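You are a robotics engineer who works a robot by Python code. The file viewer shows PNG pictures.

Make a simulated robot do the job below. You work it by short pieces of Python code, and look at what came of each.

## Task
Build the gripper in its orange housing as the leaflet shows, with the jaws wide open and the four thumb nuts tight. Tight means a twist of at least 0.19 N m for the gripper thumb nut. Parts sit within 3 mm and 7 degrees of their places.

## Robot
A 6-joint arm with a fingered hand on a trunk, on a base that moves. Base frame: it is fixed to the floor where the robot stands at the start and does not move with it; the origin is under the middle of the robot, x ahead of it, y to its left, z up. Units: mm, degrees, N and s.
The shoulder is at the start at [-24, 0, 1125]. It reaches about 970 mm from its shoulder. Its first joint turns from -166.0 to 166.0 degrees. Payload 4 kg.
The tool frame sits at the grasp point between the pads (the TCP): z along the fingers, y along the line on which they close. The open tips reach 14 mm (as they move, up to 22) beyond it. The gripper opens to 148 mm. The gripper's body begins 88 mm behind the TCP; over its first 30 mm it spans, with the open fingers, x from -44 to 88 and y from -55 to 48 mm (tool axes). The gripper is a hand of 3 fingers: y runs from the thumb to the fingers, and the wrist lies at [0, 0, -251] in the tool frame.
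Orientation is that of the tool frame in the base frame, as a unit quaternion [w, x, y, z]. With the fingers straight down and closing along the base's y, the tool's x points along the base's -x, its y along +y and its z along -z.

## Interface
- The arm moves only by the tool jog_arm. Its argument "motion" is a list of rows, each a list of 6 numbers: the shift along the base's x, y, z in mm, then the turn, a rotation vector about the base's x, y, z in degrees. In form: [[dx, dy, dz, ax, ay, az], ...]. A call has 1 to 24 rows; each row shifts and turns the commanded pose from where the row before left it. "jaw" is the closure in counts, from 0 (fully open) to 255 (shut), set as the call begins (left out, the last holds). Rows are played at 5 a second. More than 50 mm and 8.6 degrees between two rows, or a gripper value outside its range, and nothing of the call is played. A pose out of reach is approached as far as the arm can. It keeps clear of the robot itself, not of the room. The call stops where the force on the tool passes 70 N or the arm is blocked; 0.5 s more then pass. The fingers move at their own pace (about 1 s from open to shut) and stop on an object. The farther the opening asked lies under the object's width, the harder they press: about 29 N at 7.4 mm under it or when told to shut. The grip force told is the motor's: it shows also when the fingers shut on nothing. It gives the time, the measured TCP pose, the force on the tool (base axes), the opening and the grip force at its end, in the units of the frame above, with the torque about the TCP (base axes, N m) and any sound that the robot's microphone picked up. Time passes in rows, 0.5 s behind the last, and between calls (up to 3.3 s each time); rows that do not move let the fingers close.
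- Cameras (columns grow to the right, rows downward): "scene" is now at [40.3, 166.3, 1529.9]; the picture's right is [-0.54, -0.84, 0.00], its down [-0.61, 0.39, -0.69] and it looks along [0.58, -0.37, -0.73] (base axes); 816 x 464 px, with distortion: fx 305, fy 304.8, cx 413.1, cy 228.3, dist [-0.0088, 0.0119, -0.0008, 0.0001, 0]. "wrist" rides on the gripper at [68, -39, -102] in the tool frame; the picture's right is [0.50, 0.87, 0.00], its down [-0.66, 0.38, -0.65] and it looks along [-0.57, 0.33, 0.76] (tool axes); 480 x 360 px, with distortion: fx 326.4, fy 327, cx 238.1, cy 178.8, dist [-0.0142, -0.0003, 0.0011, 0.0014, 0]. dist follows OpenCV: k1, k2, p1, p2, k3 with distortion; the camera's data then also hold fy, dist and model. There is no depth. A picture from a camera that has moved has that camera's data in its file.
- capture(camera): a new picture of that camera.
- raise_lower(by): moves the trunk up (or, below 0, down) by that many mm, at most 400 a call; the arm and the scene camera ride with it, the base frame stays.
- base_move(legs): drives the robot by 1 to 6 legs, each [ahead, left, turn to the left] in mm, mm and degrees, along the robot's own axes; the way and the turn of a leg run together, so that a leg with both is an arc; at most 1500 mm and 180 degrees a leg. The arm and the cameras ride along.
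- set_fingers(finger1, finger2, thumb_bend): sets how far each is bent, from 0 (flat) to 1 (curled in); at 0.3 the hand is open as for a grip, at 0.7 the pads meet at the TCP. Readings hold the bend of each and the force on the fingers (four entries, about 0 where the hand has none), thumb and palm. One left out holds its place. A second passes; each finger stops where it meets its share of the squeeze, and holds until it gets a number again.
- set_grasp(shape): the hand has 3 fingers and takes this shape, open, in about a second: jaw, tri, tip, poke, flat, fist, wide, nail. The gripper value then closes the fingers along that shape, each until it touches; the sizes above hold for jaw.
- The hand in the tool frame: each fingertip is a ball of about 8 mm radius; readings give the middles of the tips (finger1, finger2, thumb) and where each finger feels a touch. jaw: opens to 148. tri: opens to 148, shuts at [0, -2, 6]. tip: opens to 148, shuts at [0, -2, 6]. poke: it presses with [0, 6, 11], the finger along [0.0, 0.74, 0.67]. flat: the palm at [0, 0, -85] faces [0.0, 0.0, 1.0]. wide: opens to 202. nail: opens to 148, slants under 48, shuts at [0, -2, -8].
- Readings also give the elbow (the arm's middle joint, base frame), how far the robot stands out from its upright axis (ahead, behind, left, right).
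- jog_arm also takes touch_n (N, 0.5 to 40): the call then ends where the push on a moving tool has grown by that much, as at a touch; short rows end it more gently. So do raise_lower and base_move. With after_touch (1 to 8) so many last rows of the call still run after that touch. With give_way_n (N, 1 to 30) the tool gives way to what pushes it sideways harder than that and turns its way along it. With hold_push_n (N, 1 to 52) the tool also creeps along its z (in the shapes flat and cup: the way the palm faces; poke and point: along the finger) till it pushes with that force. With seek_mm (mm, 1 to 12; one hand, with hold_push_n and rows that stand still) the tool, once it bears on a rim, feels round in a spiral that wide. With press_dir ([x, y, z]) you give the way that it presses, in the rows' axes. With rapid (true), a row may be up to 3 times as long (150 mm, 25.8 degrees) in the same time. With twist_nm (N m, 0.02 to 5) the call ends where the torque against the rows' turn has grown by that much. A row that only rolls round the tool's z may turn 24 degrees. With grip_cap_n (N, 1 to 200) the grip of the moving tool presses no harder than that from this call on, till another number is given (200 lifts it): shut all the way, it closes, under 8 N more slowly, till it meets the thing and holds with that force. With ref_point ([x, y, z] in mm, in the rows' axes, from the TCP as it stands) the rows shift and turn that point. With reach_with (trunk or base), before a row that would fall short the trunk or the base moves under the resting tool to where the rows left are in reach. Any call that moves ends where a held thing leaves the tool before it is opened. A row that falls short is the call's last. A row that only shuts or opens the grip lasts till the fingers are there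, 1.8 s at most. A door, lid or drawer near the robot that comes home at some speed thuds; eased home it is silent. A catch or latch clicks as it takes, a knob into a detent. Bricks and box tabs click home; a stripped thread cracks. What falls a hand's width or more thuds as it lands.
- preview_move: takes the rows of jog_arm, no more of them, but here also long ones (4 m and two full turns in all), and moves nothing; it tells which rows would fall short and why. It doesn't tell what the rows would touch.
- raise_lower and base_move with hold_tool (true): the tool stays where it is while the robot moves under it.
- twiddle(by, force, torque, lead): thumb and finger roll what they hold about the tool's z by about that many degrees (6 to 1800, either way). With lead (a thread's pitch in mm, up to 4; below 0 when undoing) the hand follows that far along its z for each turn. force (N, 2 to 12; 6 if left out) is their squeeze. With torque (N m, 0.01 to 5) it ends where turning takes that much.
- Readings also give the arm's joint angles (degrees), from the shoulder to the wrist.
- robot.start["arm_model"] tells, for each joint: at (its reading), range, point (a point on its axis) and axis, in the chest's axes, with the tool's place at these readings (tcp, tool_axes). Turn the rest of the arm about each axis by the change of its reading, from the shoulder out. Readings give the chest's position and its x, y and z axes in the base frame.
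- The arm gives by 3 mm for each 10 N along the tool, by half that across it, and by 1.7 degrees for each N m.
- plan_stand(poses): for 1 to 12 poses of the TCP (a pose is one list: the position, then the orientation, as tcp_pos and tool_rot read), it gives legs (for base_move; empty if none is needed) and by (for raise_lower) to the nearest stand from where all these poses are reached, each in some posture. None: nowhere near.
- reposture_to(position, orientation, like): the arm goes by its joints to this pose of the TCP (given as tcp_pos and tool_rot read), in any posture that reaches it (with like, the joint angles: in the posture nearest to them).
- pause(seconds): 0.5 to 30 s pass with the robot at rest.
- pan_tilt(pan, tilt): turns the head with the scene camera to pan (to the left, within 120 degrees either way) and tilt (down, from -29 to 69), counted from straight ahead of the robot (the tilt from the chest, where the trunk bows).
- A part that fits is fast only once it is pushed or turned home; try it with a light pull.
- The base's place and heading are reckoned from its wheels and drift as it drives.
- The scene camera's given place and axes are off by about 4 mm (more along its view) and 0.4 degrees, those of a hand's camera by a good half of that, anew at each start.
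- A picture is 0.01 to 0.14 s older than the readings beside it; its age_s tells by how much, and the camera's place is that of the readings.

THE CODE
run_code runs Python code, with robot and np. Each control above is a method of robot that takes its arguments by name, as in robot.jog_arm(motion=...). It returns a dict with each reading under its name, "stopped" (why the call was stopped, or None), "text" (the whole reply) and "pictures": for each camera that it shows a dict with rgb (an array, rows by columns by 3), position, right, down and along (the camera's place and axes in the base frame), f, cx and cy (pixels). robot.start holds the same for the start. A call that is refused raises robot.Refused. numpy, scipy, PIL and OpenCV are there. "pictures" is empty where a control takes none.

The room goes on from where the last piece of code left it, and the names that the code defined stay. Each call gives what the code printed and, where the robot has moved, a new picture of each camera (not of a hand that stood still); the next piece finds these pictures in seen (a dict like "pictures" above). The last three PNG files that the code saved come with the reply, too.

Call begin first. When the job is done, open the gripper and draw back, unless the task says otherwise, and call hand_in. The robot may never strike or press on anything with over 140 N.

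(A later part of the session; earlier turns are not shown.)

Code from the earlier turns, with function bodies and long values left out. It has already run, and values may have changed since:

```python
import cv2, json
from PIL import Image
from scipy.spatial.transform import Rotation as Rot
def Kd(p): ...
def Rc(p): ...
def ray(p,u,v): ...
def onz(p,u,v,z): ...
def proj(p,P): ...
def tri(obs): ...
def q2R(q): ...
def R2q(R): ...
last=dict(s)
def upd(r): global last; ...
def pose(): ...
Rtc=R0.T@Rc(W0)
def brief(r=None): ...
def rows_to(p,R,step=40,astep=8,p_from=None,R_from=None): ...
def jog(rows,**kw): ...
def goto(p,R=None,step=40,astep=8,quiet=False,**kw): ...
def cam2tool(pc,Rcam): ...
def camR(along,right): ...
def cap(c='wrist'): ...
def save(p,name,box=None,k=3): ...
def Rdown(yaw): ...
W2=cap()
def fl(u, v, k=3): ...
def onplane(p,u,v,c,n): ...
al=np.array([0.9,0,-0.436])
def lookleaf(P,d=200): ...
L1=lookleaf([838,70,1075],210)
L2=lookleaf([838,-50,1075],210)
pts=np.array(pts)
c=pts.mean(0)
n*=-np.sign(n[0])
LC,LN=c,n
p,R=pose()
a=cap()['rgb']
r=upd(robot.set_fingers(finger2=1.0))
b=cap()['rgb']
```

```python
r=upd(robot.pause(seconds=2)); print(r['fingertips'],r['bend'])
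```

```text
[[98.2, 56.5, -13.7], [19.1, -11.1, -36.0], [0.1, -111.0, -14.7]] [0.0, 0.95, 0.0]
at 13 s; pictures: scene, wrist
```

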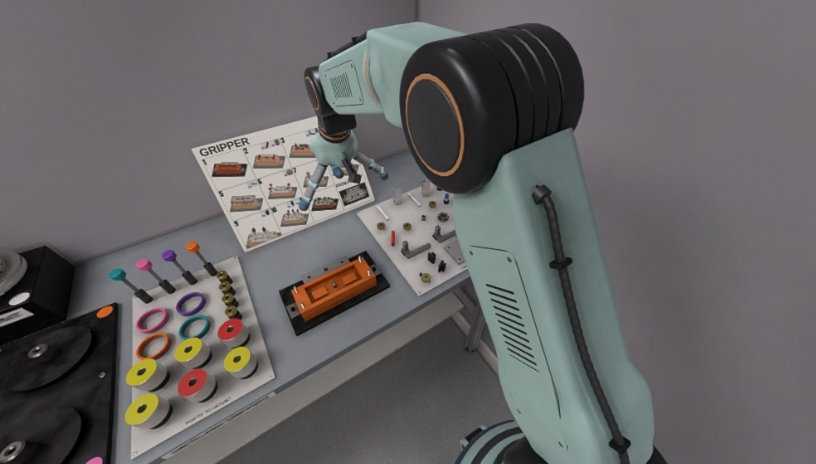

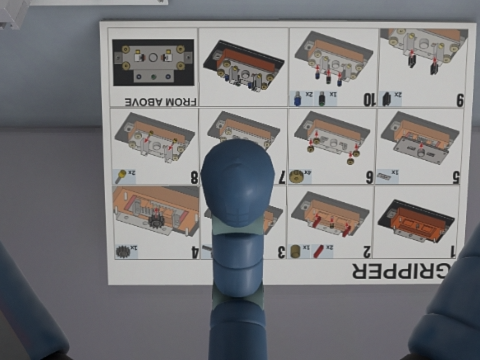

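```python
def settle(t=0.6): return upd(robot.pause(seconds=t))
al=np.array([np.cos(np.radians(15)),0,-np.sin(np.radians(15))])
up=np.array([0.49,0,0.87])
def panel(row,col):
    return np.array([884,207-101.3*col,1050.5])-up*88.5*row
def lookpanel(row,col,d=150):
    P=panel(row,col)
    p,R=cam2tool(P+LN*d,camR(al,[0,1,0]))
    tips=np.array([[98,56,-14],[0,-111,-15],[-45,26,-30],[0,0,-30]])@R.T+p
    goto(p,R,step=25,quiet=True); settle()
    w=cap()
    # rectify
    k=6; Wd,Hd=104,92
    gx,gy=np.meshgrid((np.arange(Wd*k)/k-Wd/2),(np.arange(Hd*k)/k-Hd/2))
    PP=P+gx[...,None]*np.array([0,-1,0])-gy[...,None]*up
    uv=proj(w,PP.reshape(-1,3)).reshape(Hd*k,Wd*k,2).astype(np.float32)
    return cv2.remap(w['rgb'],uv[...,0],uv[...,1],cv2.INTER_CUBIC)
for rc in [(0,1),(2,3),(2,0)]:
    P=panel(*rc);p,R=cam2tool(P+LN*150,camR(al,[0,1,0]))
    tips=np.array([[98,56,-14],[0,-111,-15],[-45,26,-30],[0,0,-30]])@R.T+p
    print(p,(tips-LC)@LN,tips[:,2])
PN={}
for rc in [(0,1),(0,2),(0,3),(1,3)]:
    PN[rc]=lookpanel(*rc)
brief()
Image.fromarray(np.vstack([np.hstack([PN[0,1],PN[0,2]]),np.hstack([PN[0,3],PN[1,3]])])).save('a.png')
```

```text
[ 876.7   102.13 1083.14] [57.8  61.19 25.33 48.42] [1062.59 1064.53 1137.16 1107.96]
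[ 789.97 -100.47  929.15] [60.48 63.87 28.01 51.1 ] [908.6  910.54 983.17 953.97]
[789.97 203.43 929.15] [56.3  59.69 23.83 46.92] [908.6  910.54 983.17 953.97]
t 21.1 p [ 828.6  -90.4 1011. ] z [0.564, -0.005, -0.826] y [0.411, 0.869, 0.275] F [-0.2, -0.1, -0.4] T [0.01, 0.0, -0.03] op 179.4 gf 0.1 stop None
at 21 s; pictures: scene, wrist, a.png
```

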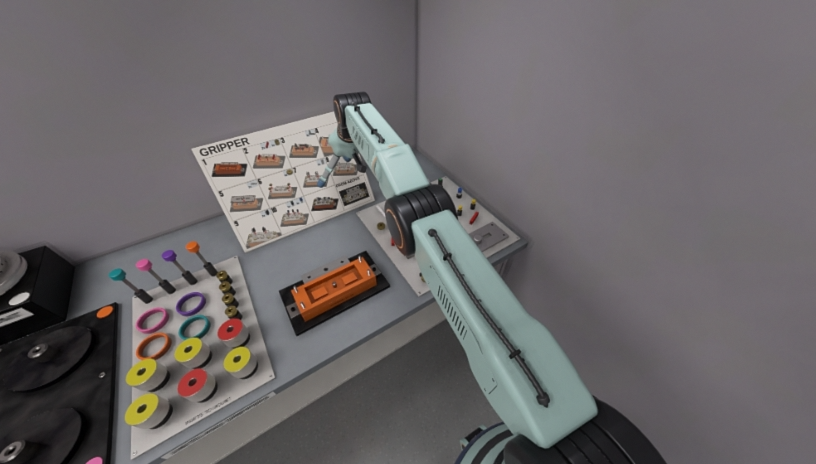

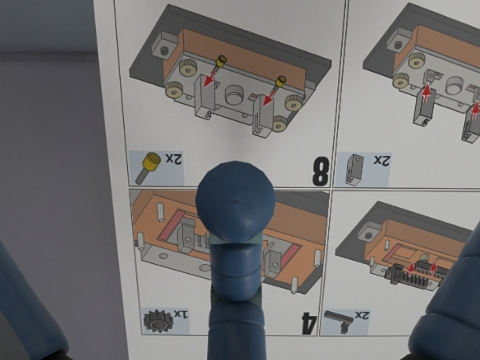

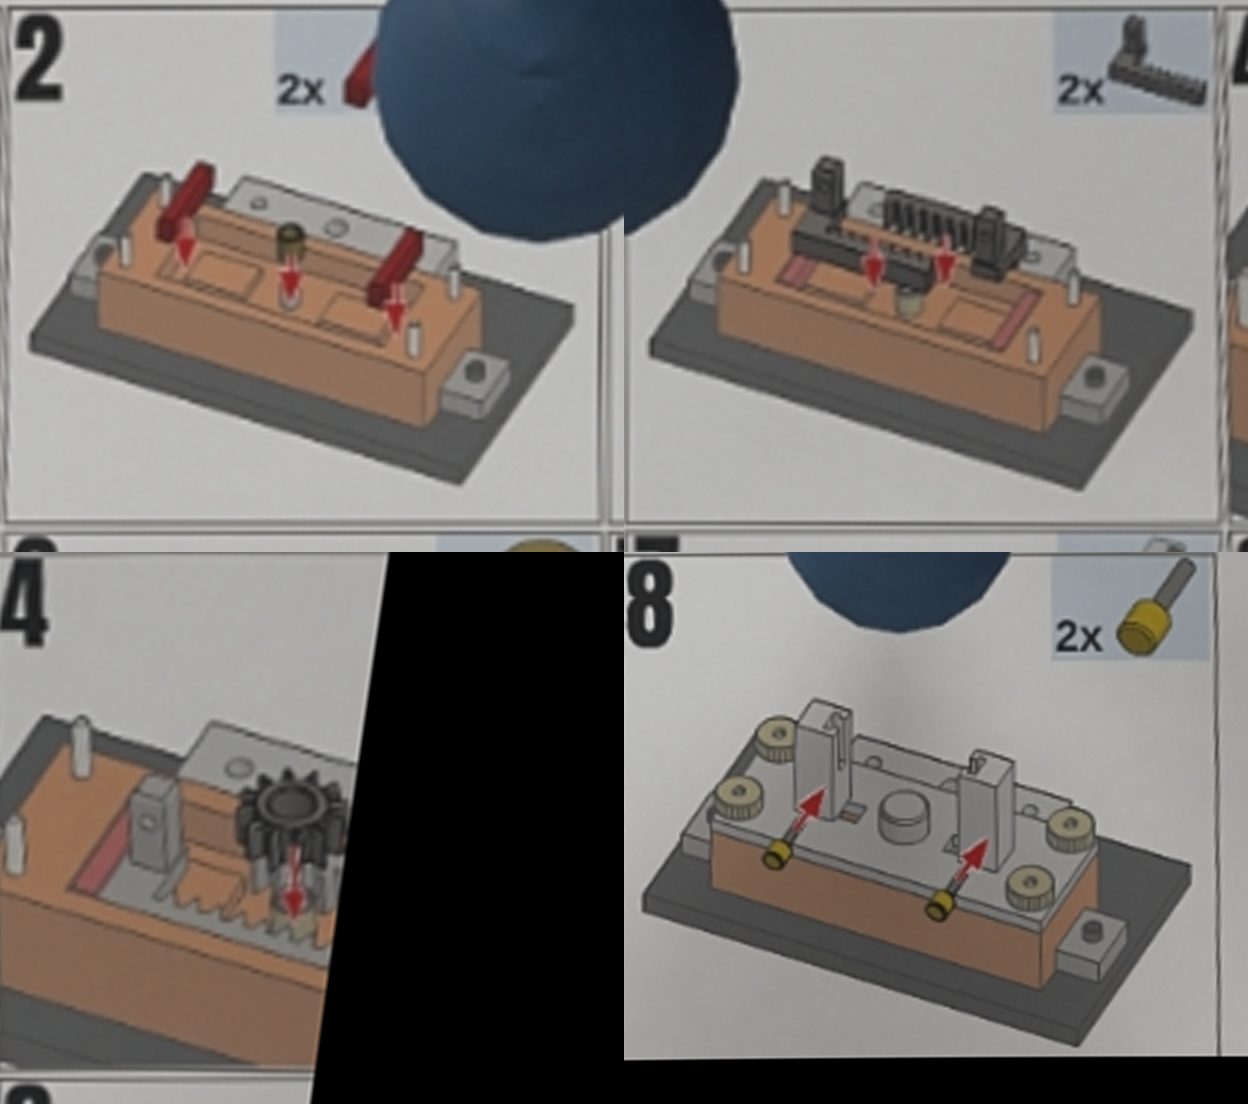

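```python
for rc in [(1,2),(1,0),(2,0),(2,1),(2,2),(2,3)]:
    PN[rc]=lookpanel(*rc); brief()
Image.fromarray(np.vstack([np.hstack([PN[1,0],PN[1,2]]),np.hstack([PN[2,0],PN[2,1]]),np.hstack([PN[2,2],PN[2,3]])])).save('a.png')
```

```text
t 22.9 p [ 834.2    0.6 1005.4] z [0.564, -0.0, -0.826] y [0.413, 0.866, 0.281] F [0.5, -0.2, 0.2] T [-0.01, -0.01, -0.04] op 179.4 gf 0.0 stop None
t 24.5 p [ 832.3   56.1 1004.9] z [0.56, -0.004, -0.829] y [0.421, 0.863, 0.28] F [0.3, -0.3, -0.3] T [0.0, 0.01, 0.01] op 179.4 gf 0.0 stop None
t 26.9 p [789.7 204.3 930.5] z [0.566, 0.001, -0.825] y [0.412, 0.866, 0.283] F [-0.1, 0.2, 0.1] T [-0.02, -0.01, 0.01] op 179.4 gf 0.0 stop None
t 29.0 p [790.7 102.1 930. ] z [0.562, -0.006, -0.827] y [0.415, 0.867, 0.276] F [0.0, 0.5, 0.2] T [-0.02, -0.01, 0.03] op 179.4 gf 0.1 stop None
t 31.1 p [788.7  -0.2 927.2] z [0.557, -0.0, -0.831] y [0.415, 0.867, 0.278] F [-0.3, -0.4, -0.2] T [-0.04, 0.02, 0.02] op 179.4 gf 0.0 stop None
t 33.1 p [ 790.8 -100.4  929.3] z [0.563, -0.004, -0.826] y [0.412, 0.868, 0.277] F [-0.3, 0.5, 0.1] T [0.04, -0.02, 0.0] op 179.1 gf 0.0 stop None
at 33 s; pictures: scene, wrist, a.png
```

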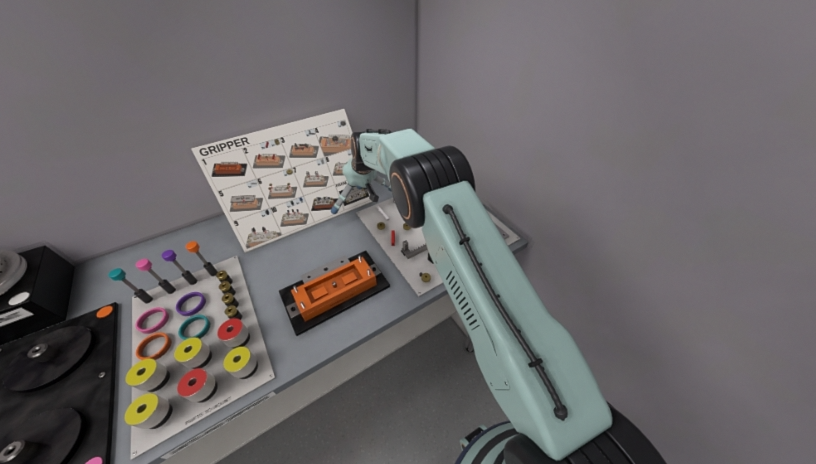

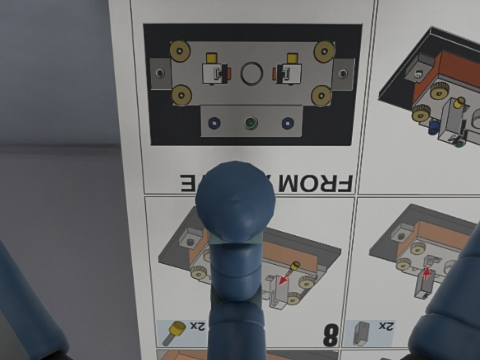

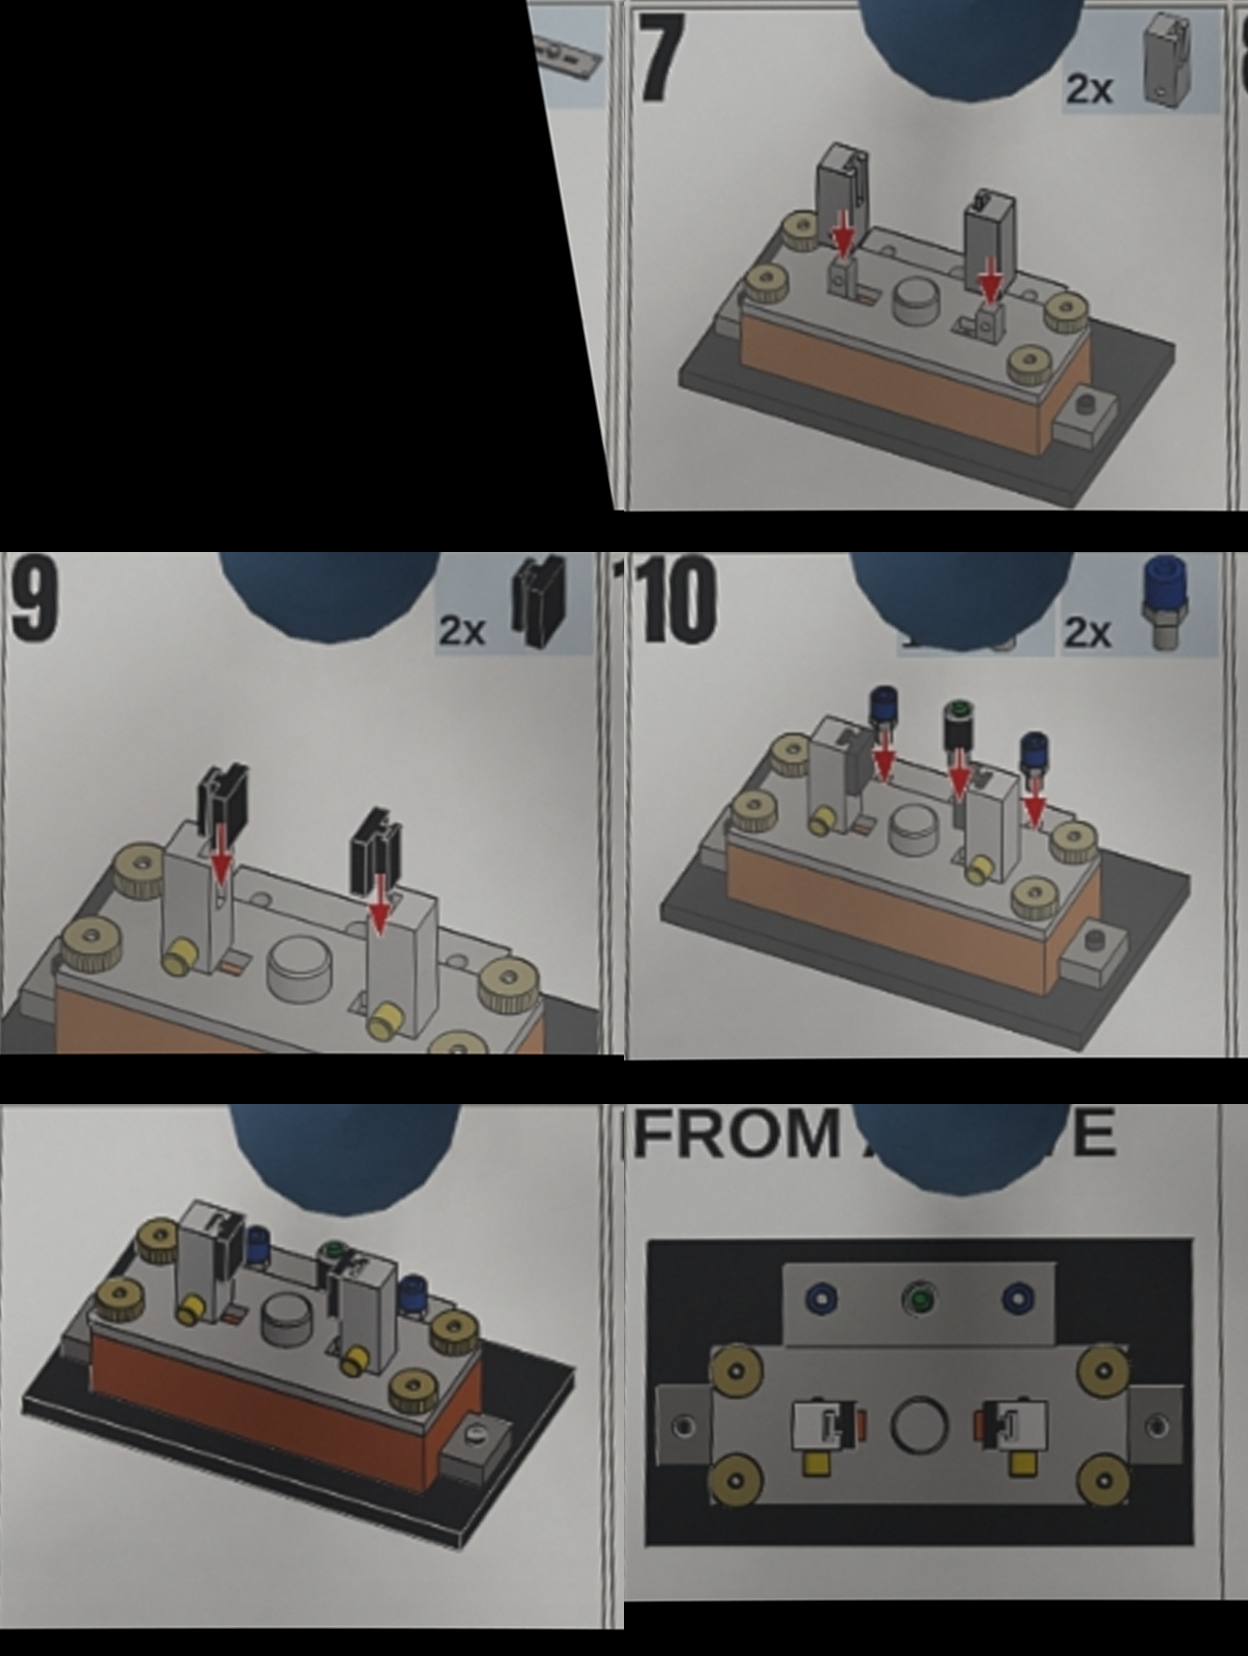

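```python
STD=('time','tcp_pos','tool_rot','contact_force','ft_torque','opening','grip_force','shape','bend','finger forces','fingertips','joint angles','elbow','trunk travel','robot x','stands out','chest','head pan')
def extra(r):
    return [l for l in r['text'].split('\n') if l.strip() and not l.startswith(STD)]
def upd(r):
    global last
    last.update({k:v for k,v in r.items() if k!='pictures'})
    e=extra(r)
    if e: print('  >>',' | '.join(e))
    return r
p,R=pose(); goto(p+[-120,60,90],R)
upd(robot.set_grasp(shape='wide')); settle(2)
def look(P,d,along,right,**kw):
    a=np.array(along,float);a/=np.linalg.norm(a)
    p,R=cam2tool(np.array(P,float)-a*d,camR(a,right))
    goto(p,R,quiet=True,**kw); settle()
    return cap()
H1=look([540,80,890],300,[0.3,0,-1],[0,1,0]); brief(); print(last['joint angles'])
save(H1['rgb'][::-1,::-1],'a.png',k=2.5)
```

```text
>> joints allow a turn about the tool's z of: [240.0, -100.0]
t 34.5 p [ 672.1  -40.7 1018.1] z [0.564, -0.005, -0.825] y [0.414, 0.867, 0.278] F [-0.6, -0.8, 0.6] T [0.0, 0.0, -0.01] op 179.5 gf 0.2 stop None
  >> mean force: [0.05, -0.03, 0.18]
  >> joints allow a turn about the tool's z of: [220.0, -120.0]
  >> mean force: [0.15, 0.11, 0.05]
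t 40.0 p [ 483.1   79.2 1052. ] z [-0.409, 0.001, -0.913] y [0.458, 0.865, -0.205] F [-0.7, 0.3, 0.0] T [0.02, 0.02, 0.02] op 201.1 gf 0.1 stop None
[-7.7, 34.8, 0.0, 69.8, 2.2, 91.7, -52.4]
at 40 s; pictures: scene, wrist, a.png
```

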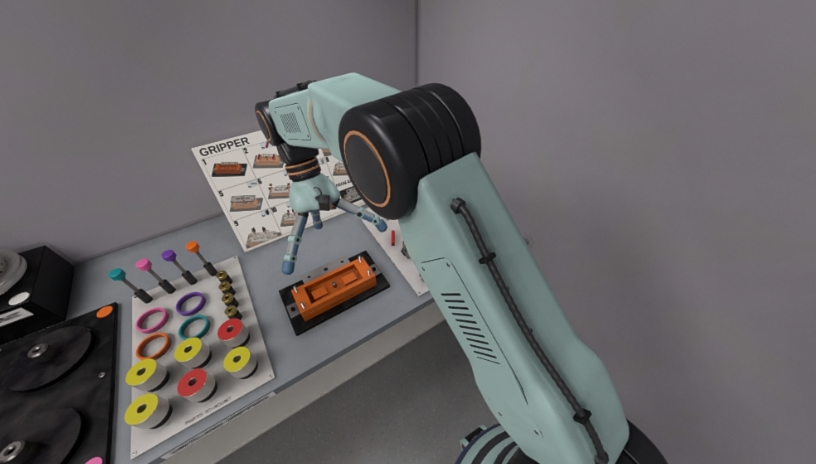

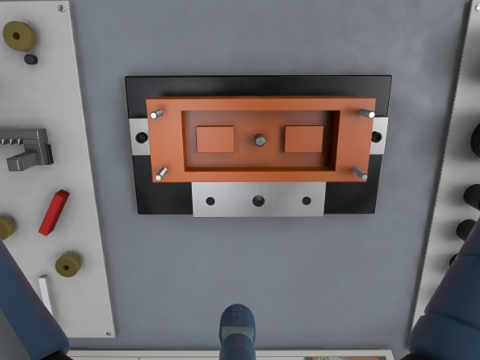

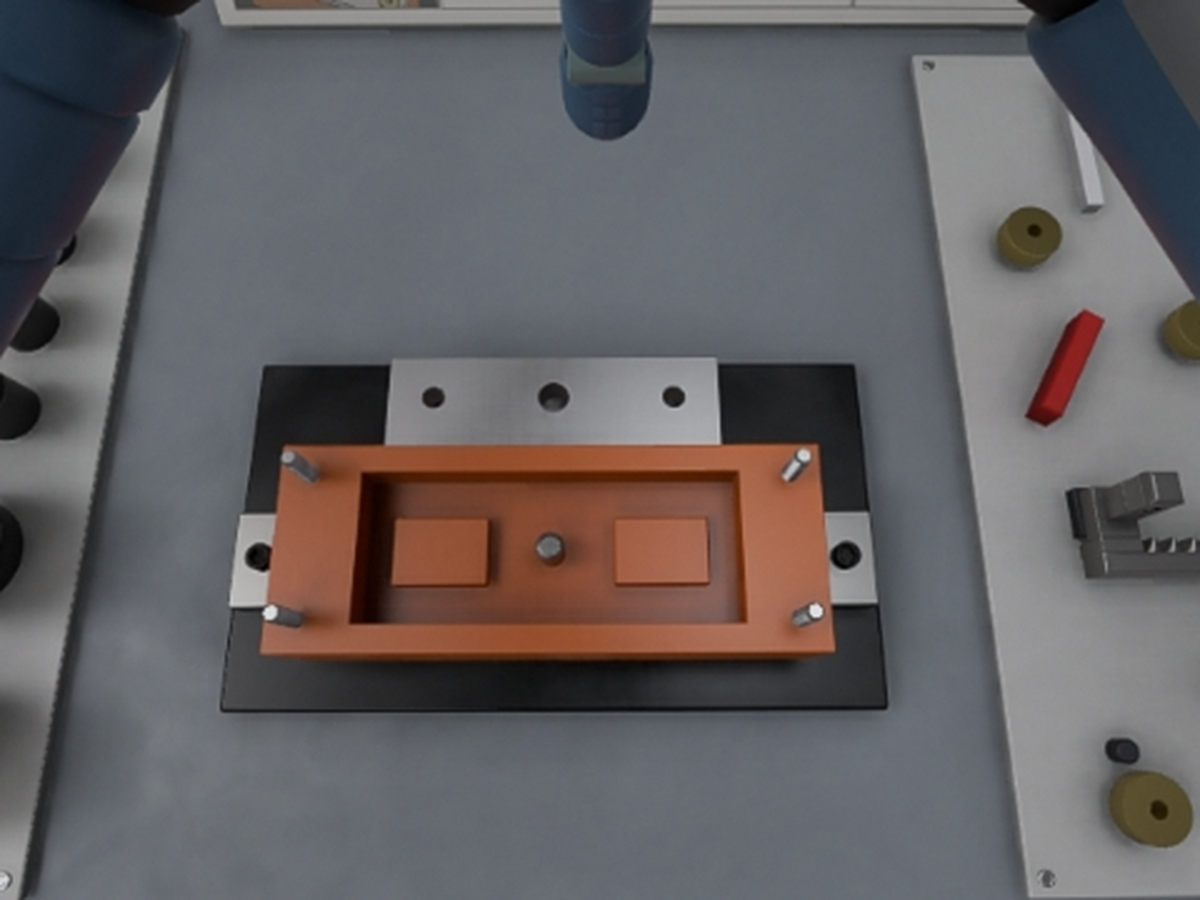

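```python
STD=STD+('joints allow','mean force')
VIEWS={}
def cap(c='wrist',name=None):
    r=robot.capture(camera=c); p=r['pictures'][c]
    p['tcp']=np.array(last['tcp_pos'],float); p['Rt']=q2R(last['tool_rot']); p['q']=list(last['joint angles'])
    return p
M1=look([540,-240,850],330,[0.3,0,-1],[0,1,0]); brief()
M2=look([660,-240,850],300,[0.5,0,-1],[0,1,0]); brief()
save(M1['rgb'][::-1,::-1],'a.png',k=2.5);save(M2['rgb'][::-1,::-1],'b.png',k=2.5)
for m in (M1,M2): print(m['Rt'].T@(m['position']-m['tcp']), np.degrees(Rot.from_matrix((m['Rt'].T@Rc(m))@Rtc.T).as_rotvec()))
print(robot.capture(camera='wrist')['text'])
```

```text
t 42.8 p [ 474.1 -240.1 1038.4] z [-0.409, 0.001, -0.913] y [0.46, 0.864, -0.205] F [0.3, -0.4, 0.1] T [0.0, -0.01, 0.0] op 201.1 gf 0.0 stop None
t 44.4 p [ 577.6 -243.4  999.4] z [-0.243, -0.009, -0.97] y [0.482, 0.866, -0.129] F [0.9, -0.1, -0.4] T [0.01, 0.0, 0.02] op 201.1 gf 0.0 stop None
[  67.75  -38.52 -102.49] [-0.   -0.12  0.03]
[  67.91  -38.04 -103.82] [0.14 0.02 0.04]
taken
at 44 s; pictures: scene, wrist, a.png, b.png
```

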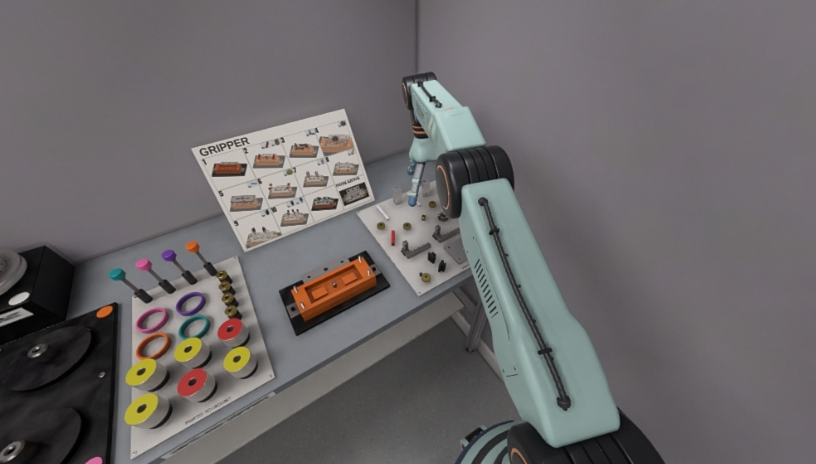

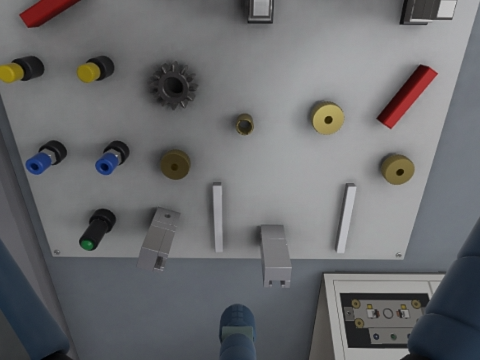

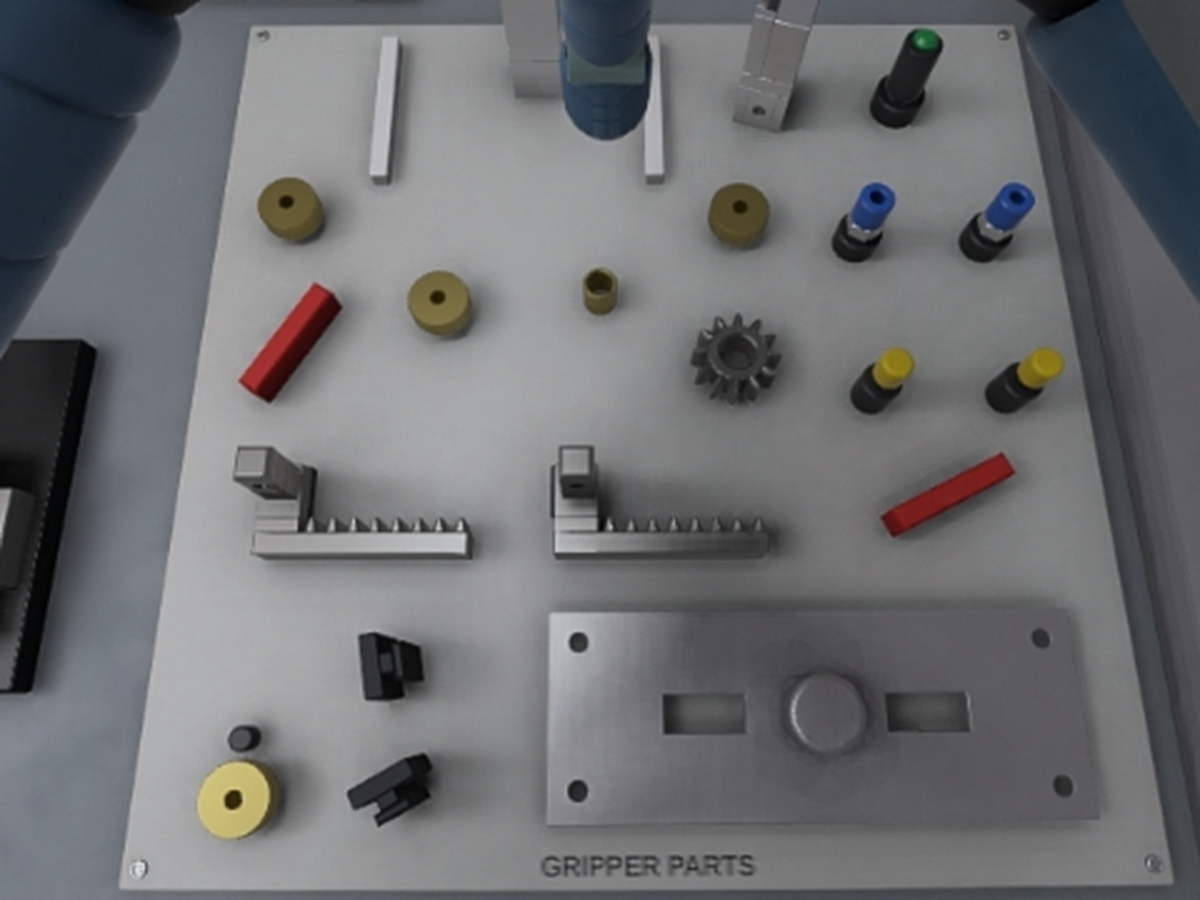

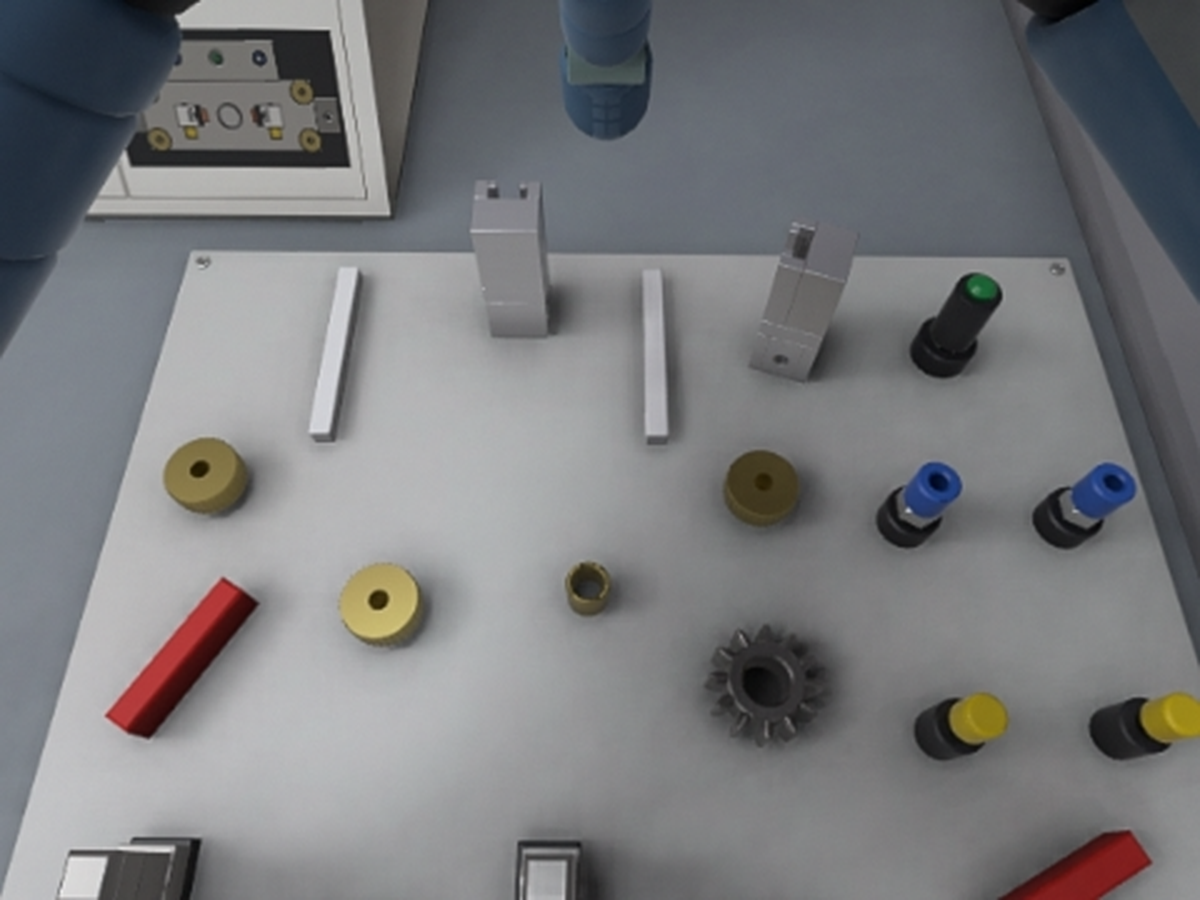

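```python
def dirv(az,tilt):
    a,t=np.radians(az),np.radians(tilt)
    return np.array([np.cos(a)*np.sin(t),np.sin(a)*np.sin(t),-np.cos(t)]), np.array([-np.sin(a),np.cos(a),0])
def lookaz(P,d,az,tilt,**kw):
    a,r=dirv(az,tilt); return look(P,d,a,r,**kw)
HC=np.array([505,60,900.])
p,R=pose(); goto([520,0,1080],R,quiet=True)
HV=[H1]
for az,t,d in [(0,40,240),(45,35,240),(90,35,250),(40,20,250),(-45,35,240),(-90,35,250),(-135,30,240),(-180,35,240),(-180,5,240)]:
    HV.append(lookaz(HC,d,az,t)); brief()
def sheet(ims,name,cols=3,k=1):
    ims=[i['rgb'] if isinstance(i,dict) else i for i in ims]
    while len(ims)%cols: ims.append(np.zeros_like(ims[0]))
    save(np.vstack([np.hstack(ims[i:i+cols]) for i in range(0,len(ims),cols)]),name,k=k)
sheet(HV[1:],'a.png')
```

```text
t 48.0 p [428.8  60.4 980.6] z [-0.016, 0.002, -1.0] y [0.499, 0.867, -0.006] F [0.0, -0.1, -0.6] T [-0.04, -0.01, 0.04] op 201.1 gf 0.1 stop None
t 50.1 p [455.7  10.3 985.1] z [-0.071, -0.076, -0.995] y [-0.262, 0.963, -0.055] F [-0.8, 0.1, -0.4] T [-0.01, 0.01, 0.04] op 201.1 gf 0.0 stop None
t 52.3 p [507.9 -16.9 994.7] z [0.001, -0.094, -0.996] y [-0.864, 0.501, -0.048] F [0.0, -0.3, -0.4] T [0.02, 0.03, 0.0] op 201.1 gf 0.0 stop None
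t 54.7 p [ 467.2   28.1 1009.1] z [-0.27, -0.233, -0.934] y [-0.198, 0.963, -0.183] F [-0.3, -0.1, 0.1] T [0.01, 0.0, 0.0] op 201.1 gf 0.0 stop None
t 57.8 p [456.4 107.8 986.2] z [-0.077, 0.079, -0.994] y [0.963, 0.263, -0.054] F [0.4, 1.4, -0.1] T [-0.03, 0.0, -0.01] op 201.1 gf 0.0 stop None
t 60.0 p [502.9 136.2 993.6] z [-0.001, 0.098, -0.995] y [0.866, -0.498, -0.05] F [-0.1, -0.5, 1.3] T [0.01, 0.0, -0.02] op 201.1 gf 0.1 stop None
t 62.2 p [548.1 104.5 991.9] z [0.121, 0.131, -0.984] y [0.269, -0.959, -0.094] F [-0.3, 0.1, 1.4] T [0.01, -0.03, 0.0] op 201.1 gf 0.1 stop None
t 64.3 p [573.5  60.7 986.7] z [0.111, -0.001, -0.994] y [-0.5, -0.864, -0.055] F [-0.7, 0.3, -0.8] T [-0.02, -0.05, 0.03] op 201.1 gf 0.1 stop None
t 66.2 p [ 525.6   62.4 1007.2] z [0.559, 0.003, -0.829] y [-0.413, -0.866, -0.282] F [-0.4, -1.0, 0.3] T [-0.01, -0.01, 0.03] op 201.1 gf 0.0 stop None
at 66 s; pictures: scene, wrist, a.png
```

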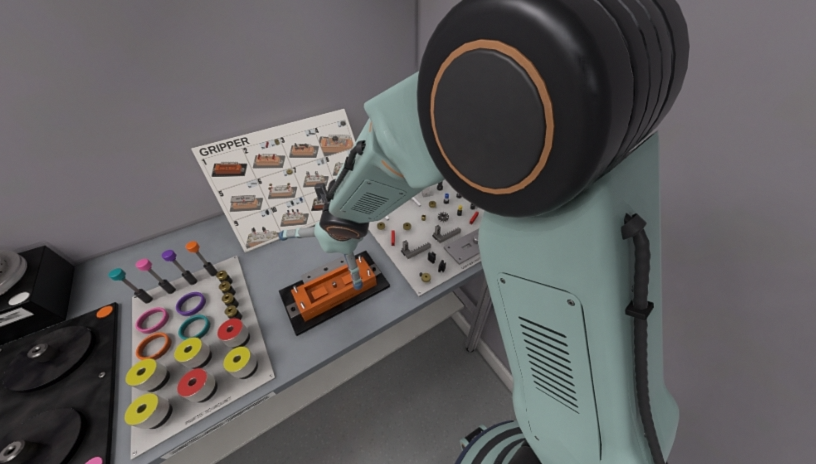

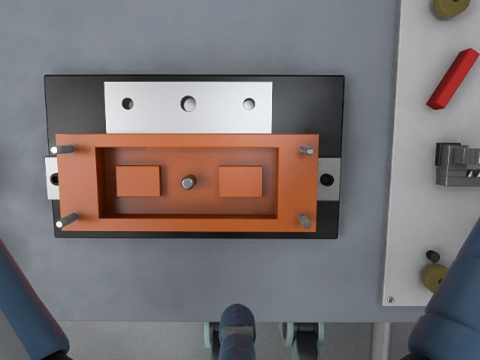

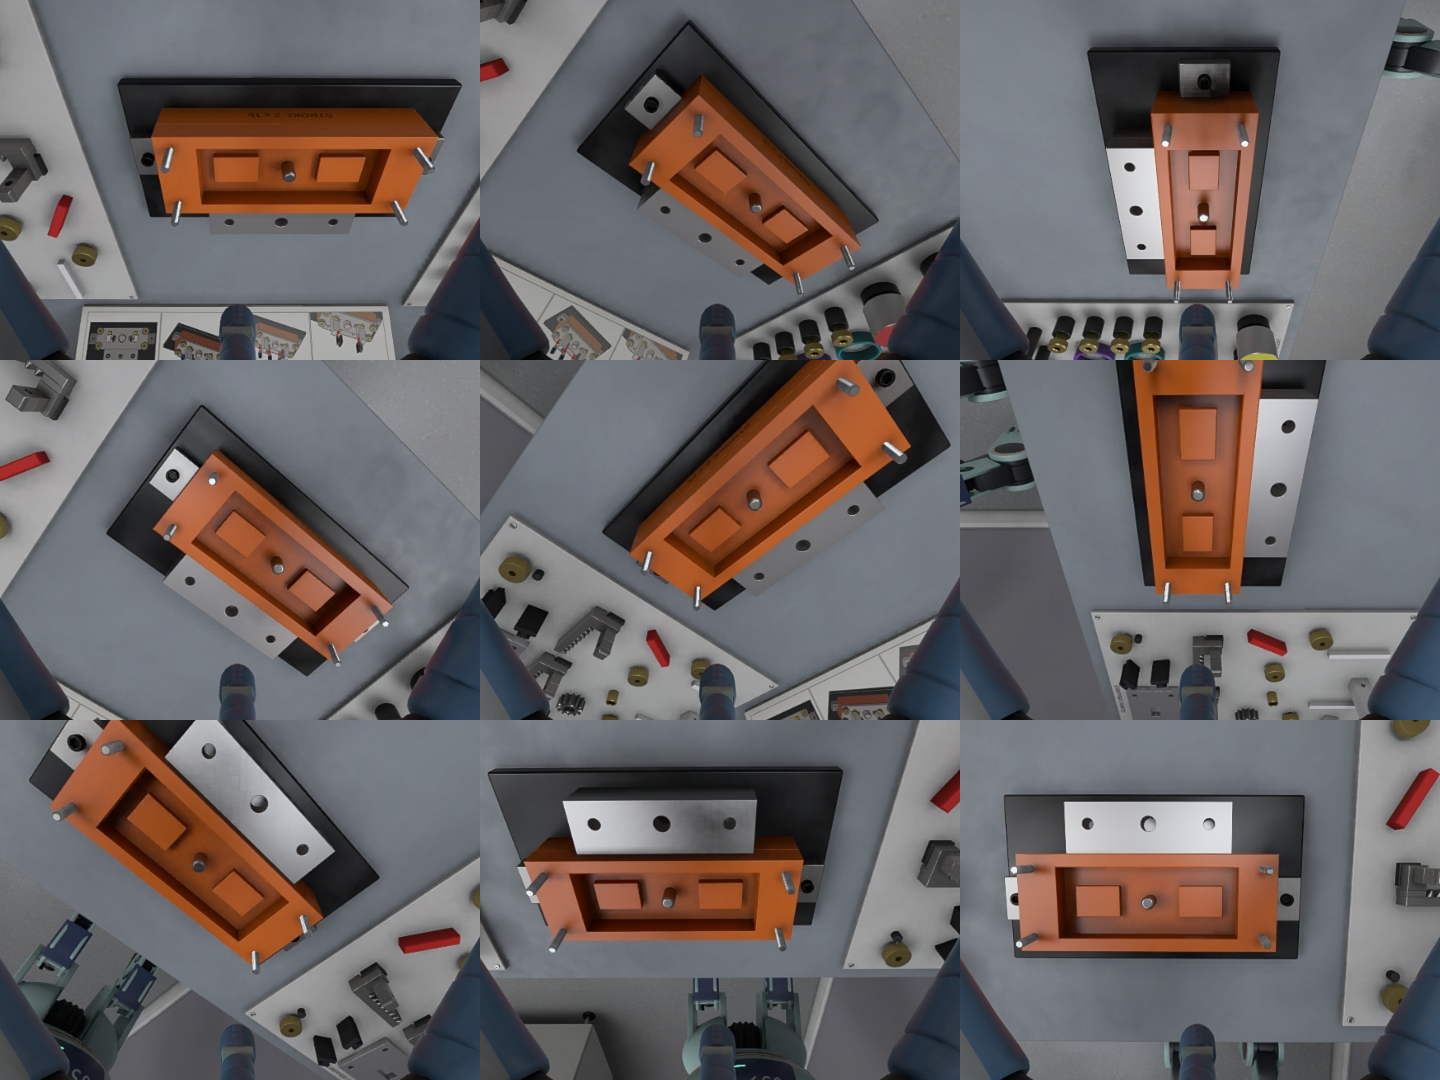

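```python
for nm,a,b in [('c++',(56,134),(415,213)),('c+-',(319,135),(163,213)),('c--',(316,232),(152,137)),('c-+',(54,232),(440,139)),
  ('i++',(96,147.5),(378,205)),('i--',(276.5,218.5),(196,149.5)),('pin',(187,183),(289,175.5)),('h0',(189,104),(281.5,222.5)),('h+',(127.5,104),(333.5,222.5)),('h-',(249.5,104),(229.5,222.5)),
  ('s++',(54,150),(404,221)),('s--',(307.5,225),(166.5,165)),('isl+a',(116,166),(363,182)),('isl+b',(160,196),(318,157)),('pl--',(338,238),(119,84))]:
    print(nm,*tri([(HV[9],*a),(HV[1],*b)]))
d=np.array([np.r_[m['Rt'].T@(m['position']-m['tcp']), np.degrees(Rot.from_matrix((m['Rt'].T@Rc(m))@Rtc.T).as_rotvec())] for m in HV[1:]+[M1,M2]])
print(d.mean(0),d.std(0))
```

```text
c++ [537.01 196.88 901.9 ] [3.74, 3.74]
c+- [537.41   1.79 902.44] [1.84, 1.84]
c-- [466.5    3.2  902.39] [0.29, 0.29]
c-+ [466.74 194.47 904.56] [2.32, 2.32]
i++ [527.73 166.02 902.86] [2.24, 2.24]
i-- [476.5   31.96 902.3 ] [0.91, 0.91]
pin [502.17  98.01 898.78] [0.97, 0.97]
h0 [559.95  97.53 892.2 ] [0.23, 0.23]
h+ [559.89 142.79 892.32] [0.5, 0.5]
h- [560.09  52.74 892.06] [0.38, 0.38]
s++ [527.05 182.59 921.18] [1.12, 1.12]
s-- [476.42  13.83 919.67] [0.14, 0.14]
isl+a [513.72 155.06 892.13] [1.29, 1.29]
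isl+b [491.09 119.59 891.03] [1.47, 1.47]
pl-- [448.8  -26.68 859.39] [0.16, 0.16]
[  68.29  -39.58 -102.95    0.1    -0.09    0.  ] [0.8  1.25 0.69 0.11 0.07 0.06]
at 66 s; pictures: none, as the robot has not moved
```

```python
from scipy.optimize import least_squares
from scipy.ndimage import map_coordinates, gaussian_filter
HE=np.zeros(6)  # camera correction in its own frame: shift mm, rotvec deg
def fixcam(p,he=None,dv=None):
    he=HE if he is None else he
    if 'pos0' not in p: p['pos0']=np.array(p['position'],float); p['R0']=Rc(p)
    R=p['R0']; c=p['pos0']+R@he[:3]; R=R@Rot.from_rotvec(np.radians(he[3:])).as_matrix()
    if dv is not None: c=c+dv[:3]; R=Rot.from_rotvec(np.radians(dv[3:])).as_matrix()@R
    return c,R
def pj(p,P,cR=None):
    c,R=cR if cR is not None else fixcam(p,dv=p.get('dv'))
    X=(np.atleast_2d(P)-c)@R; x=X[:,0]/X[:,2]; y=X[:,1]/X[:,2]; r2=x*x+y*y
    k1,k2,p1,p2,k3=p['dist']; f=1+k1*r2+k2*r2*r2
    return np.c_[p['f']*(x*f+2*p1*x*y+p2*(r2+2*x*x))+p['cx'], p['fy']*(y*f+p1*(r2+2*y*y)+2*p2*x*y)+p['cy']]
def ray(p,u,v):
    K,d=Kd(p); c,R=fixcam(p,he=(None if p['rgb'].shape[1]==480 else np.zeros(6)),dv=p.get('dv'))
    x=cv2.undistortPoints(np.array([[[u,v]]],float),K,d)[0,0]
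    r=R@np.array([x[0],x[1],1.]); return c, r/np.linalg.norm(r)
def seg(a,b,n=8,m=0.1):
    a,b=np.array(a,float),np.array(b,float); t=np.linspace(m,1-m,n)[:,None]
    return a+(b-a)*t, np.tile((b-a)/np.linalg.norm(b-a),(n,1))
def circ(c,r,n=16,ax=(np.array([1.,0,0]),np.array([0,1.,0])),a0=0,a1=360):
    t=np.radians(np.linspace(a0,a1,n,endpoint=(a1-a0<360)))[:,None]
    return np.array(c,float)+r*(np.cos(t)*ax[0]+np.sin(t)*ax[1]), -np.sin(t)*ax[0]+np.cos(t)*ax[1]
def rect(x0,x1,y0,y1,z,nx=6,ny=12):
    return [seg([x0,y0,z],[x1,y0,z],nx),seg([x0,y1,z],[x1,y1,z],nx),seg([x0,y0,z],[x0,y1,z],ny),seg([x1,y0,z],[x1,y1,z],ny)]
def cat(L): return np.vstack([a for a,b in L]),np.vstack([b for a,b in L])
def Rz(a): return Rot.from_euler('z',a,degrees=True).as_matrix()
def place(PT,o,R): return PT[0]@R.T+o, PT[1]@R.T
def findedges(p,uv,nrm,rad,thr=4):
    if 'sm' not in p: p['sm']=gaussian_filter(p['rgb'].astype(float),(0.5,0.5,0))
    t=np.arange(-rad-1,rad+1.01,0.25); tg=np.c_[-nrm[:,1],nrm[:,0]]
    prof=0
    for o in (-1,0,1):
        Q=uv[:,None,:]+t[None,:,None]*nrm[:,None,:]+o*0.7*tg[:,None,:]
        prof=prof+np.stack([map_coordinates(p['sm'][...,c],[Q[...,1],Q[...,0]],order=1,mode='nearest') for c in range(3)],-1)/3
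    g=np.linalg.norm(prof[:,4:]-prof[:,:-4],axis=-1); tt=t[2:-2]
    w=g*np.exp(-0.5*(tt/(rad*0.9))**2); i=np.clip(w.argmax(1),2,len(tt)-3); k=np.arange(len(i))
    for _ in range(3):
        i=np.clip(i+np.where(g[k,i+1]>g[k,i],1,np.where(g[k,i-1]>g[k,i],-1,0)),2,len(tt)-3)
    a,b,c=g[k,i-2],g[k,i],g[k,i+2]; den=a-2*b+c
    off=tt[i]+np.clip(np.where(den<-1e-6,0.5*(a-c)/np.minimum(den,-1e-6),0),-1,1)*0.5
    H,W=p['rgb'].shape[:2]
    ok=(b>thr)&(abs(off)<rad)&(uv[:,0]>3)&(uv[:,0]<W-4)&(uv[:,1]>3)&(uv[:,1]<H-4)
    return off,ok
def efit(model,x0,views,rads=(4,3,2,1.5),camfn=None,prior=None,thr=4,fs=0.4,verbose=True):
    # model(x,c) -> points, tangents (c: camera place, for silhouettes); may return a third item: mask
    x=np.array(x0,float); camfn=camfn or (lambda x,i,p: fixcam(p,dv=p.get('dv')))
    for rad in rads:
        T=[]
        for i,p in enumerate(views):
            cR=camfn(x,i,p); m=model(x,cR[0]); P,Tg=m[:2]; uv=pj(p,P,cR); d=pj(p,P+0.1*Tg,cR)-uv
            d/=np.linalg.norm(d,axis=1)[:,None]+1e-12; n=np.c_[-d[:,1],d[:,0]]
            off,ok=findedges(p,uv,n,rad,thr)
            if len(m)>2: ok&=m[2]
            if 'mask' in p:
                ii=np.clip(uv.round().astype(int),0,[p['mask'].shape[1]-1,p['mask'].shape[0]-1]); ok&=~p['mask'][ii[:,1],ii[:,0]]
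            T.append((uv+off[:,None]*n,n,ok))
        def res(x,split=False):
            o=[]
            for i,(p,(q,n,ok)) in enumerate(zip(views,T)):
                cR=camfn(x,i,p); o.append(((pj(p,model(x,cR[0])[0],cR)-q)*n).sum(1)[ok])
            if split: return o
            return np.concatenate(o)
        def full(x):
            r=res(x); r=np.sign(r)*fs*np.sqrt(np.log1p((r/fs)**2)) if rad<=2 else np.sign(r)*np.sqrt(np.log1p(r**2))
            return np.r_[r,prior(x)] if prior else r
        so=least_squares(full,x,max_nfev=30,x_scale=1.0); x=so.x
    if verbose: print('  med|res|',[round(float(np.median(abs(r))),2) if len(r) else None for r in res(x,True)],'n',[len(r) for r in res(x,True)])
    return x
def overlay(p,P,k=3,box=None,col=(0,255,0),pad=25):
    uv=pj(p,P)
    if box is None:
        lo=np.maximum(uv.min(0)-pad,0).astype(int); hi=np.minimum(uv.max(0)+pad,p['rgb'].shape[1::-1]).astype(int); box=(*lo,*hi)
    im=np.array(Image.fromarray(p['rgb'][box[1]:box[3],box[0]:box[2]]).resize((int((box[2]-box[0])*k),int((box[3]-box[1])*k)),Image.BICUBIC))
    for u,v in uv: cv2.circle(im,(int(((u-box[0]+.5)*k-.5)*16),int(((v-box[1]+.5)*k-.5)*16)),16,col,-1,cv2.LINE_AA,4)
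    return im
def housing(x,c=None):
    cx,cy,z,yaw,ox,oy,ix,iy,hx,hy,hz,r0,r1=x[:13]
    L=rect(-ox,ox,-oy,oy,0)+rect(-ix,ix,-iy,iy,0)+[circ([hx,0,hz],r0),circ([hx,hy,hz],r1),circ([hx,-hy,hz],r1)]
    return place(cat(L),np.array([cx,cy,z]),Rz(yaw))
xh=np.array([502,98,902.3,0,35.5,95,25.5,66.5,58,45,-10,6,4.3])
x=efit(housing,np.r_[xh,HE],HV,rads=(6,5,4,3,2,1.5),camfn=lambda x,i,p: fixcam(p,x[13:19]))
print(x)
x1=x.copy()
```

```text
med|res| [0.17, 0.28, 0.26, 0.41, 0.33, 0.15, 0.14, 0.22, 0.29, 0.38] n [120, 118, 120, 120, 117, 119, 114, 119, 119, 117]
[503.05  99.92 903.22  -1.84  37.1   97.87  27.3   68.3   59.91  46.42 -10.43   5.84   4.29   4.1   -1.94  -9.79  -0.56  -0.72   1.61]
at 66 s; pictures: none, as the robot has not moved
```

```python
ims=[overlay(p,housing(xh)[0],k=1,box=(0,0,480,360)) for p in HV[1:]]
sheet(ims,'a.png')
for m in HV[1:]: print(m['Rt'].T@(m['pos0']-m['tcp']), m['age_s'])
```

```text
[  69.    -41.39 -102.33] 0.042
[  68.81  -39.98 -101.41] 0.037
[  68.12  -36.99 -102.68] 0.031
[  68.37  -39.64 -103.32] 0.025
[  68.34  -40.46 -102.62] 0.051
[  68.13  -40.15 -103.62] 0.045
[  66.46  -40.17 -103.31] 0.04
[  68.44  -40.95 -103.76] 0.051
[  69.84  -39.04 -103.09] 0.03
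at 66 s; pictures: a.png
```

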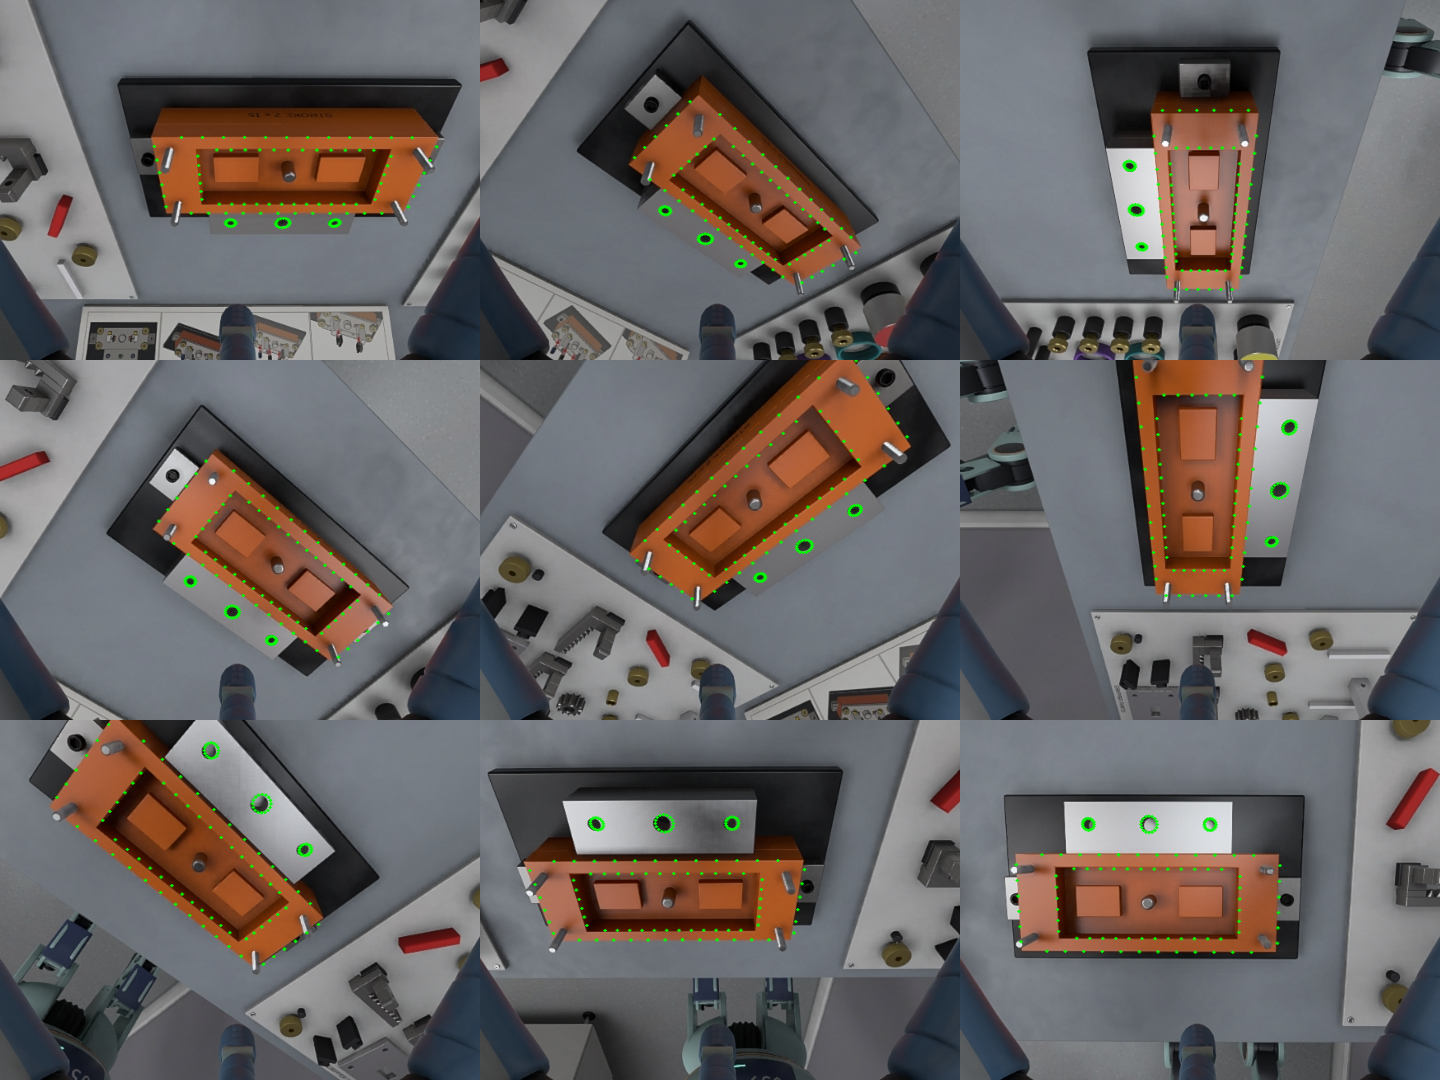

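```python
nv=len(HV)
def camfn(x,i,p): return fixcam(p,x[13:19],x[19+6*i:25+6*i])
def prior(x):
    return np.r_[x[13:16]/2,x[16:19]/0.25,(x[19:].reshape(-1,6)/np.array([.6,.6,.6,.1,.1,.1])).ravel()]*0.3
x=efit(housing,np.r_[xh,np.zeros(6),np.zeros(6*nv)],HV,rads=(4,3,2,1.5),camfn=camfn,prior=prior)
print(x[:13],x[13:19]);print(x[19:].reshape(-1,6))
x1=x.copy()
```

```text
med|res| [0.12, 0.17, 0.12, 0.1, 0.11, 0.11, 0.12, 0.1, 0.13, 0.16] n [119, 120, 118, 120, 120, 119, 114, 119, 119, 120]
[502.16  98.41 902.94  -0.12  35.84  94.64  26.37  66.1   57.79  44.86 -10.02   5.65   4.15] [ 0.44 -1.84 -1.04 -0.5   0.09  0.13]
[[-0.73 -0.37 -0.12 -0.1   0.1   0.13]
 [ 0.57  0.77 -0.7   0.04 -0.1  -0.04]
 [ 0.16 -0.27  0.87 -0.02 -0.04  0.06]
 [ 0.37 -0.6   0.38 -0.09 -0.01  0.04]
 [-0.02  0.08  0.15  0.05  0.02 -0.07]
 [-0.05  0.26  0.58 -0.03  0.    0.01]
 [ 0.01 -0.33 -0.45 -0.08 -0.02  0.04]
 [ 0.76  0.03  0.51 -0.06  0.02 -0.05]
 [-0.51 -0.03 -0.93 -0.12  0.   -0.04]
 [-0.54  0.46 -0.29  0.05 -0.03 -0.05]]
at 66 s; pictures: none, as the robot has not moved
```

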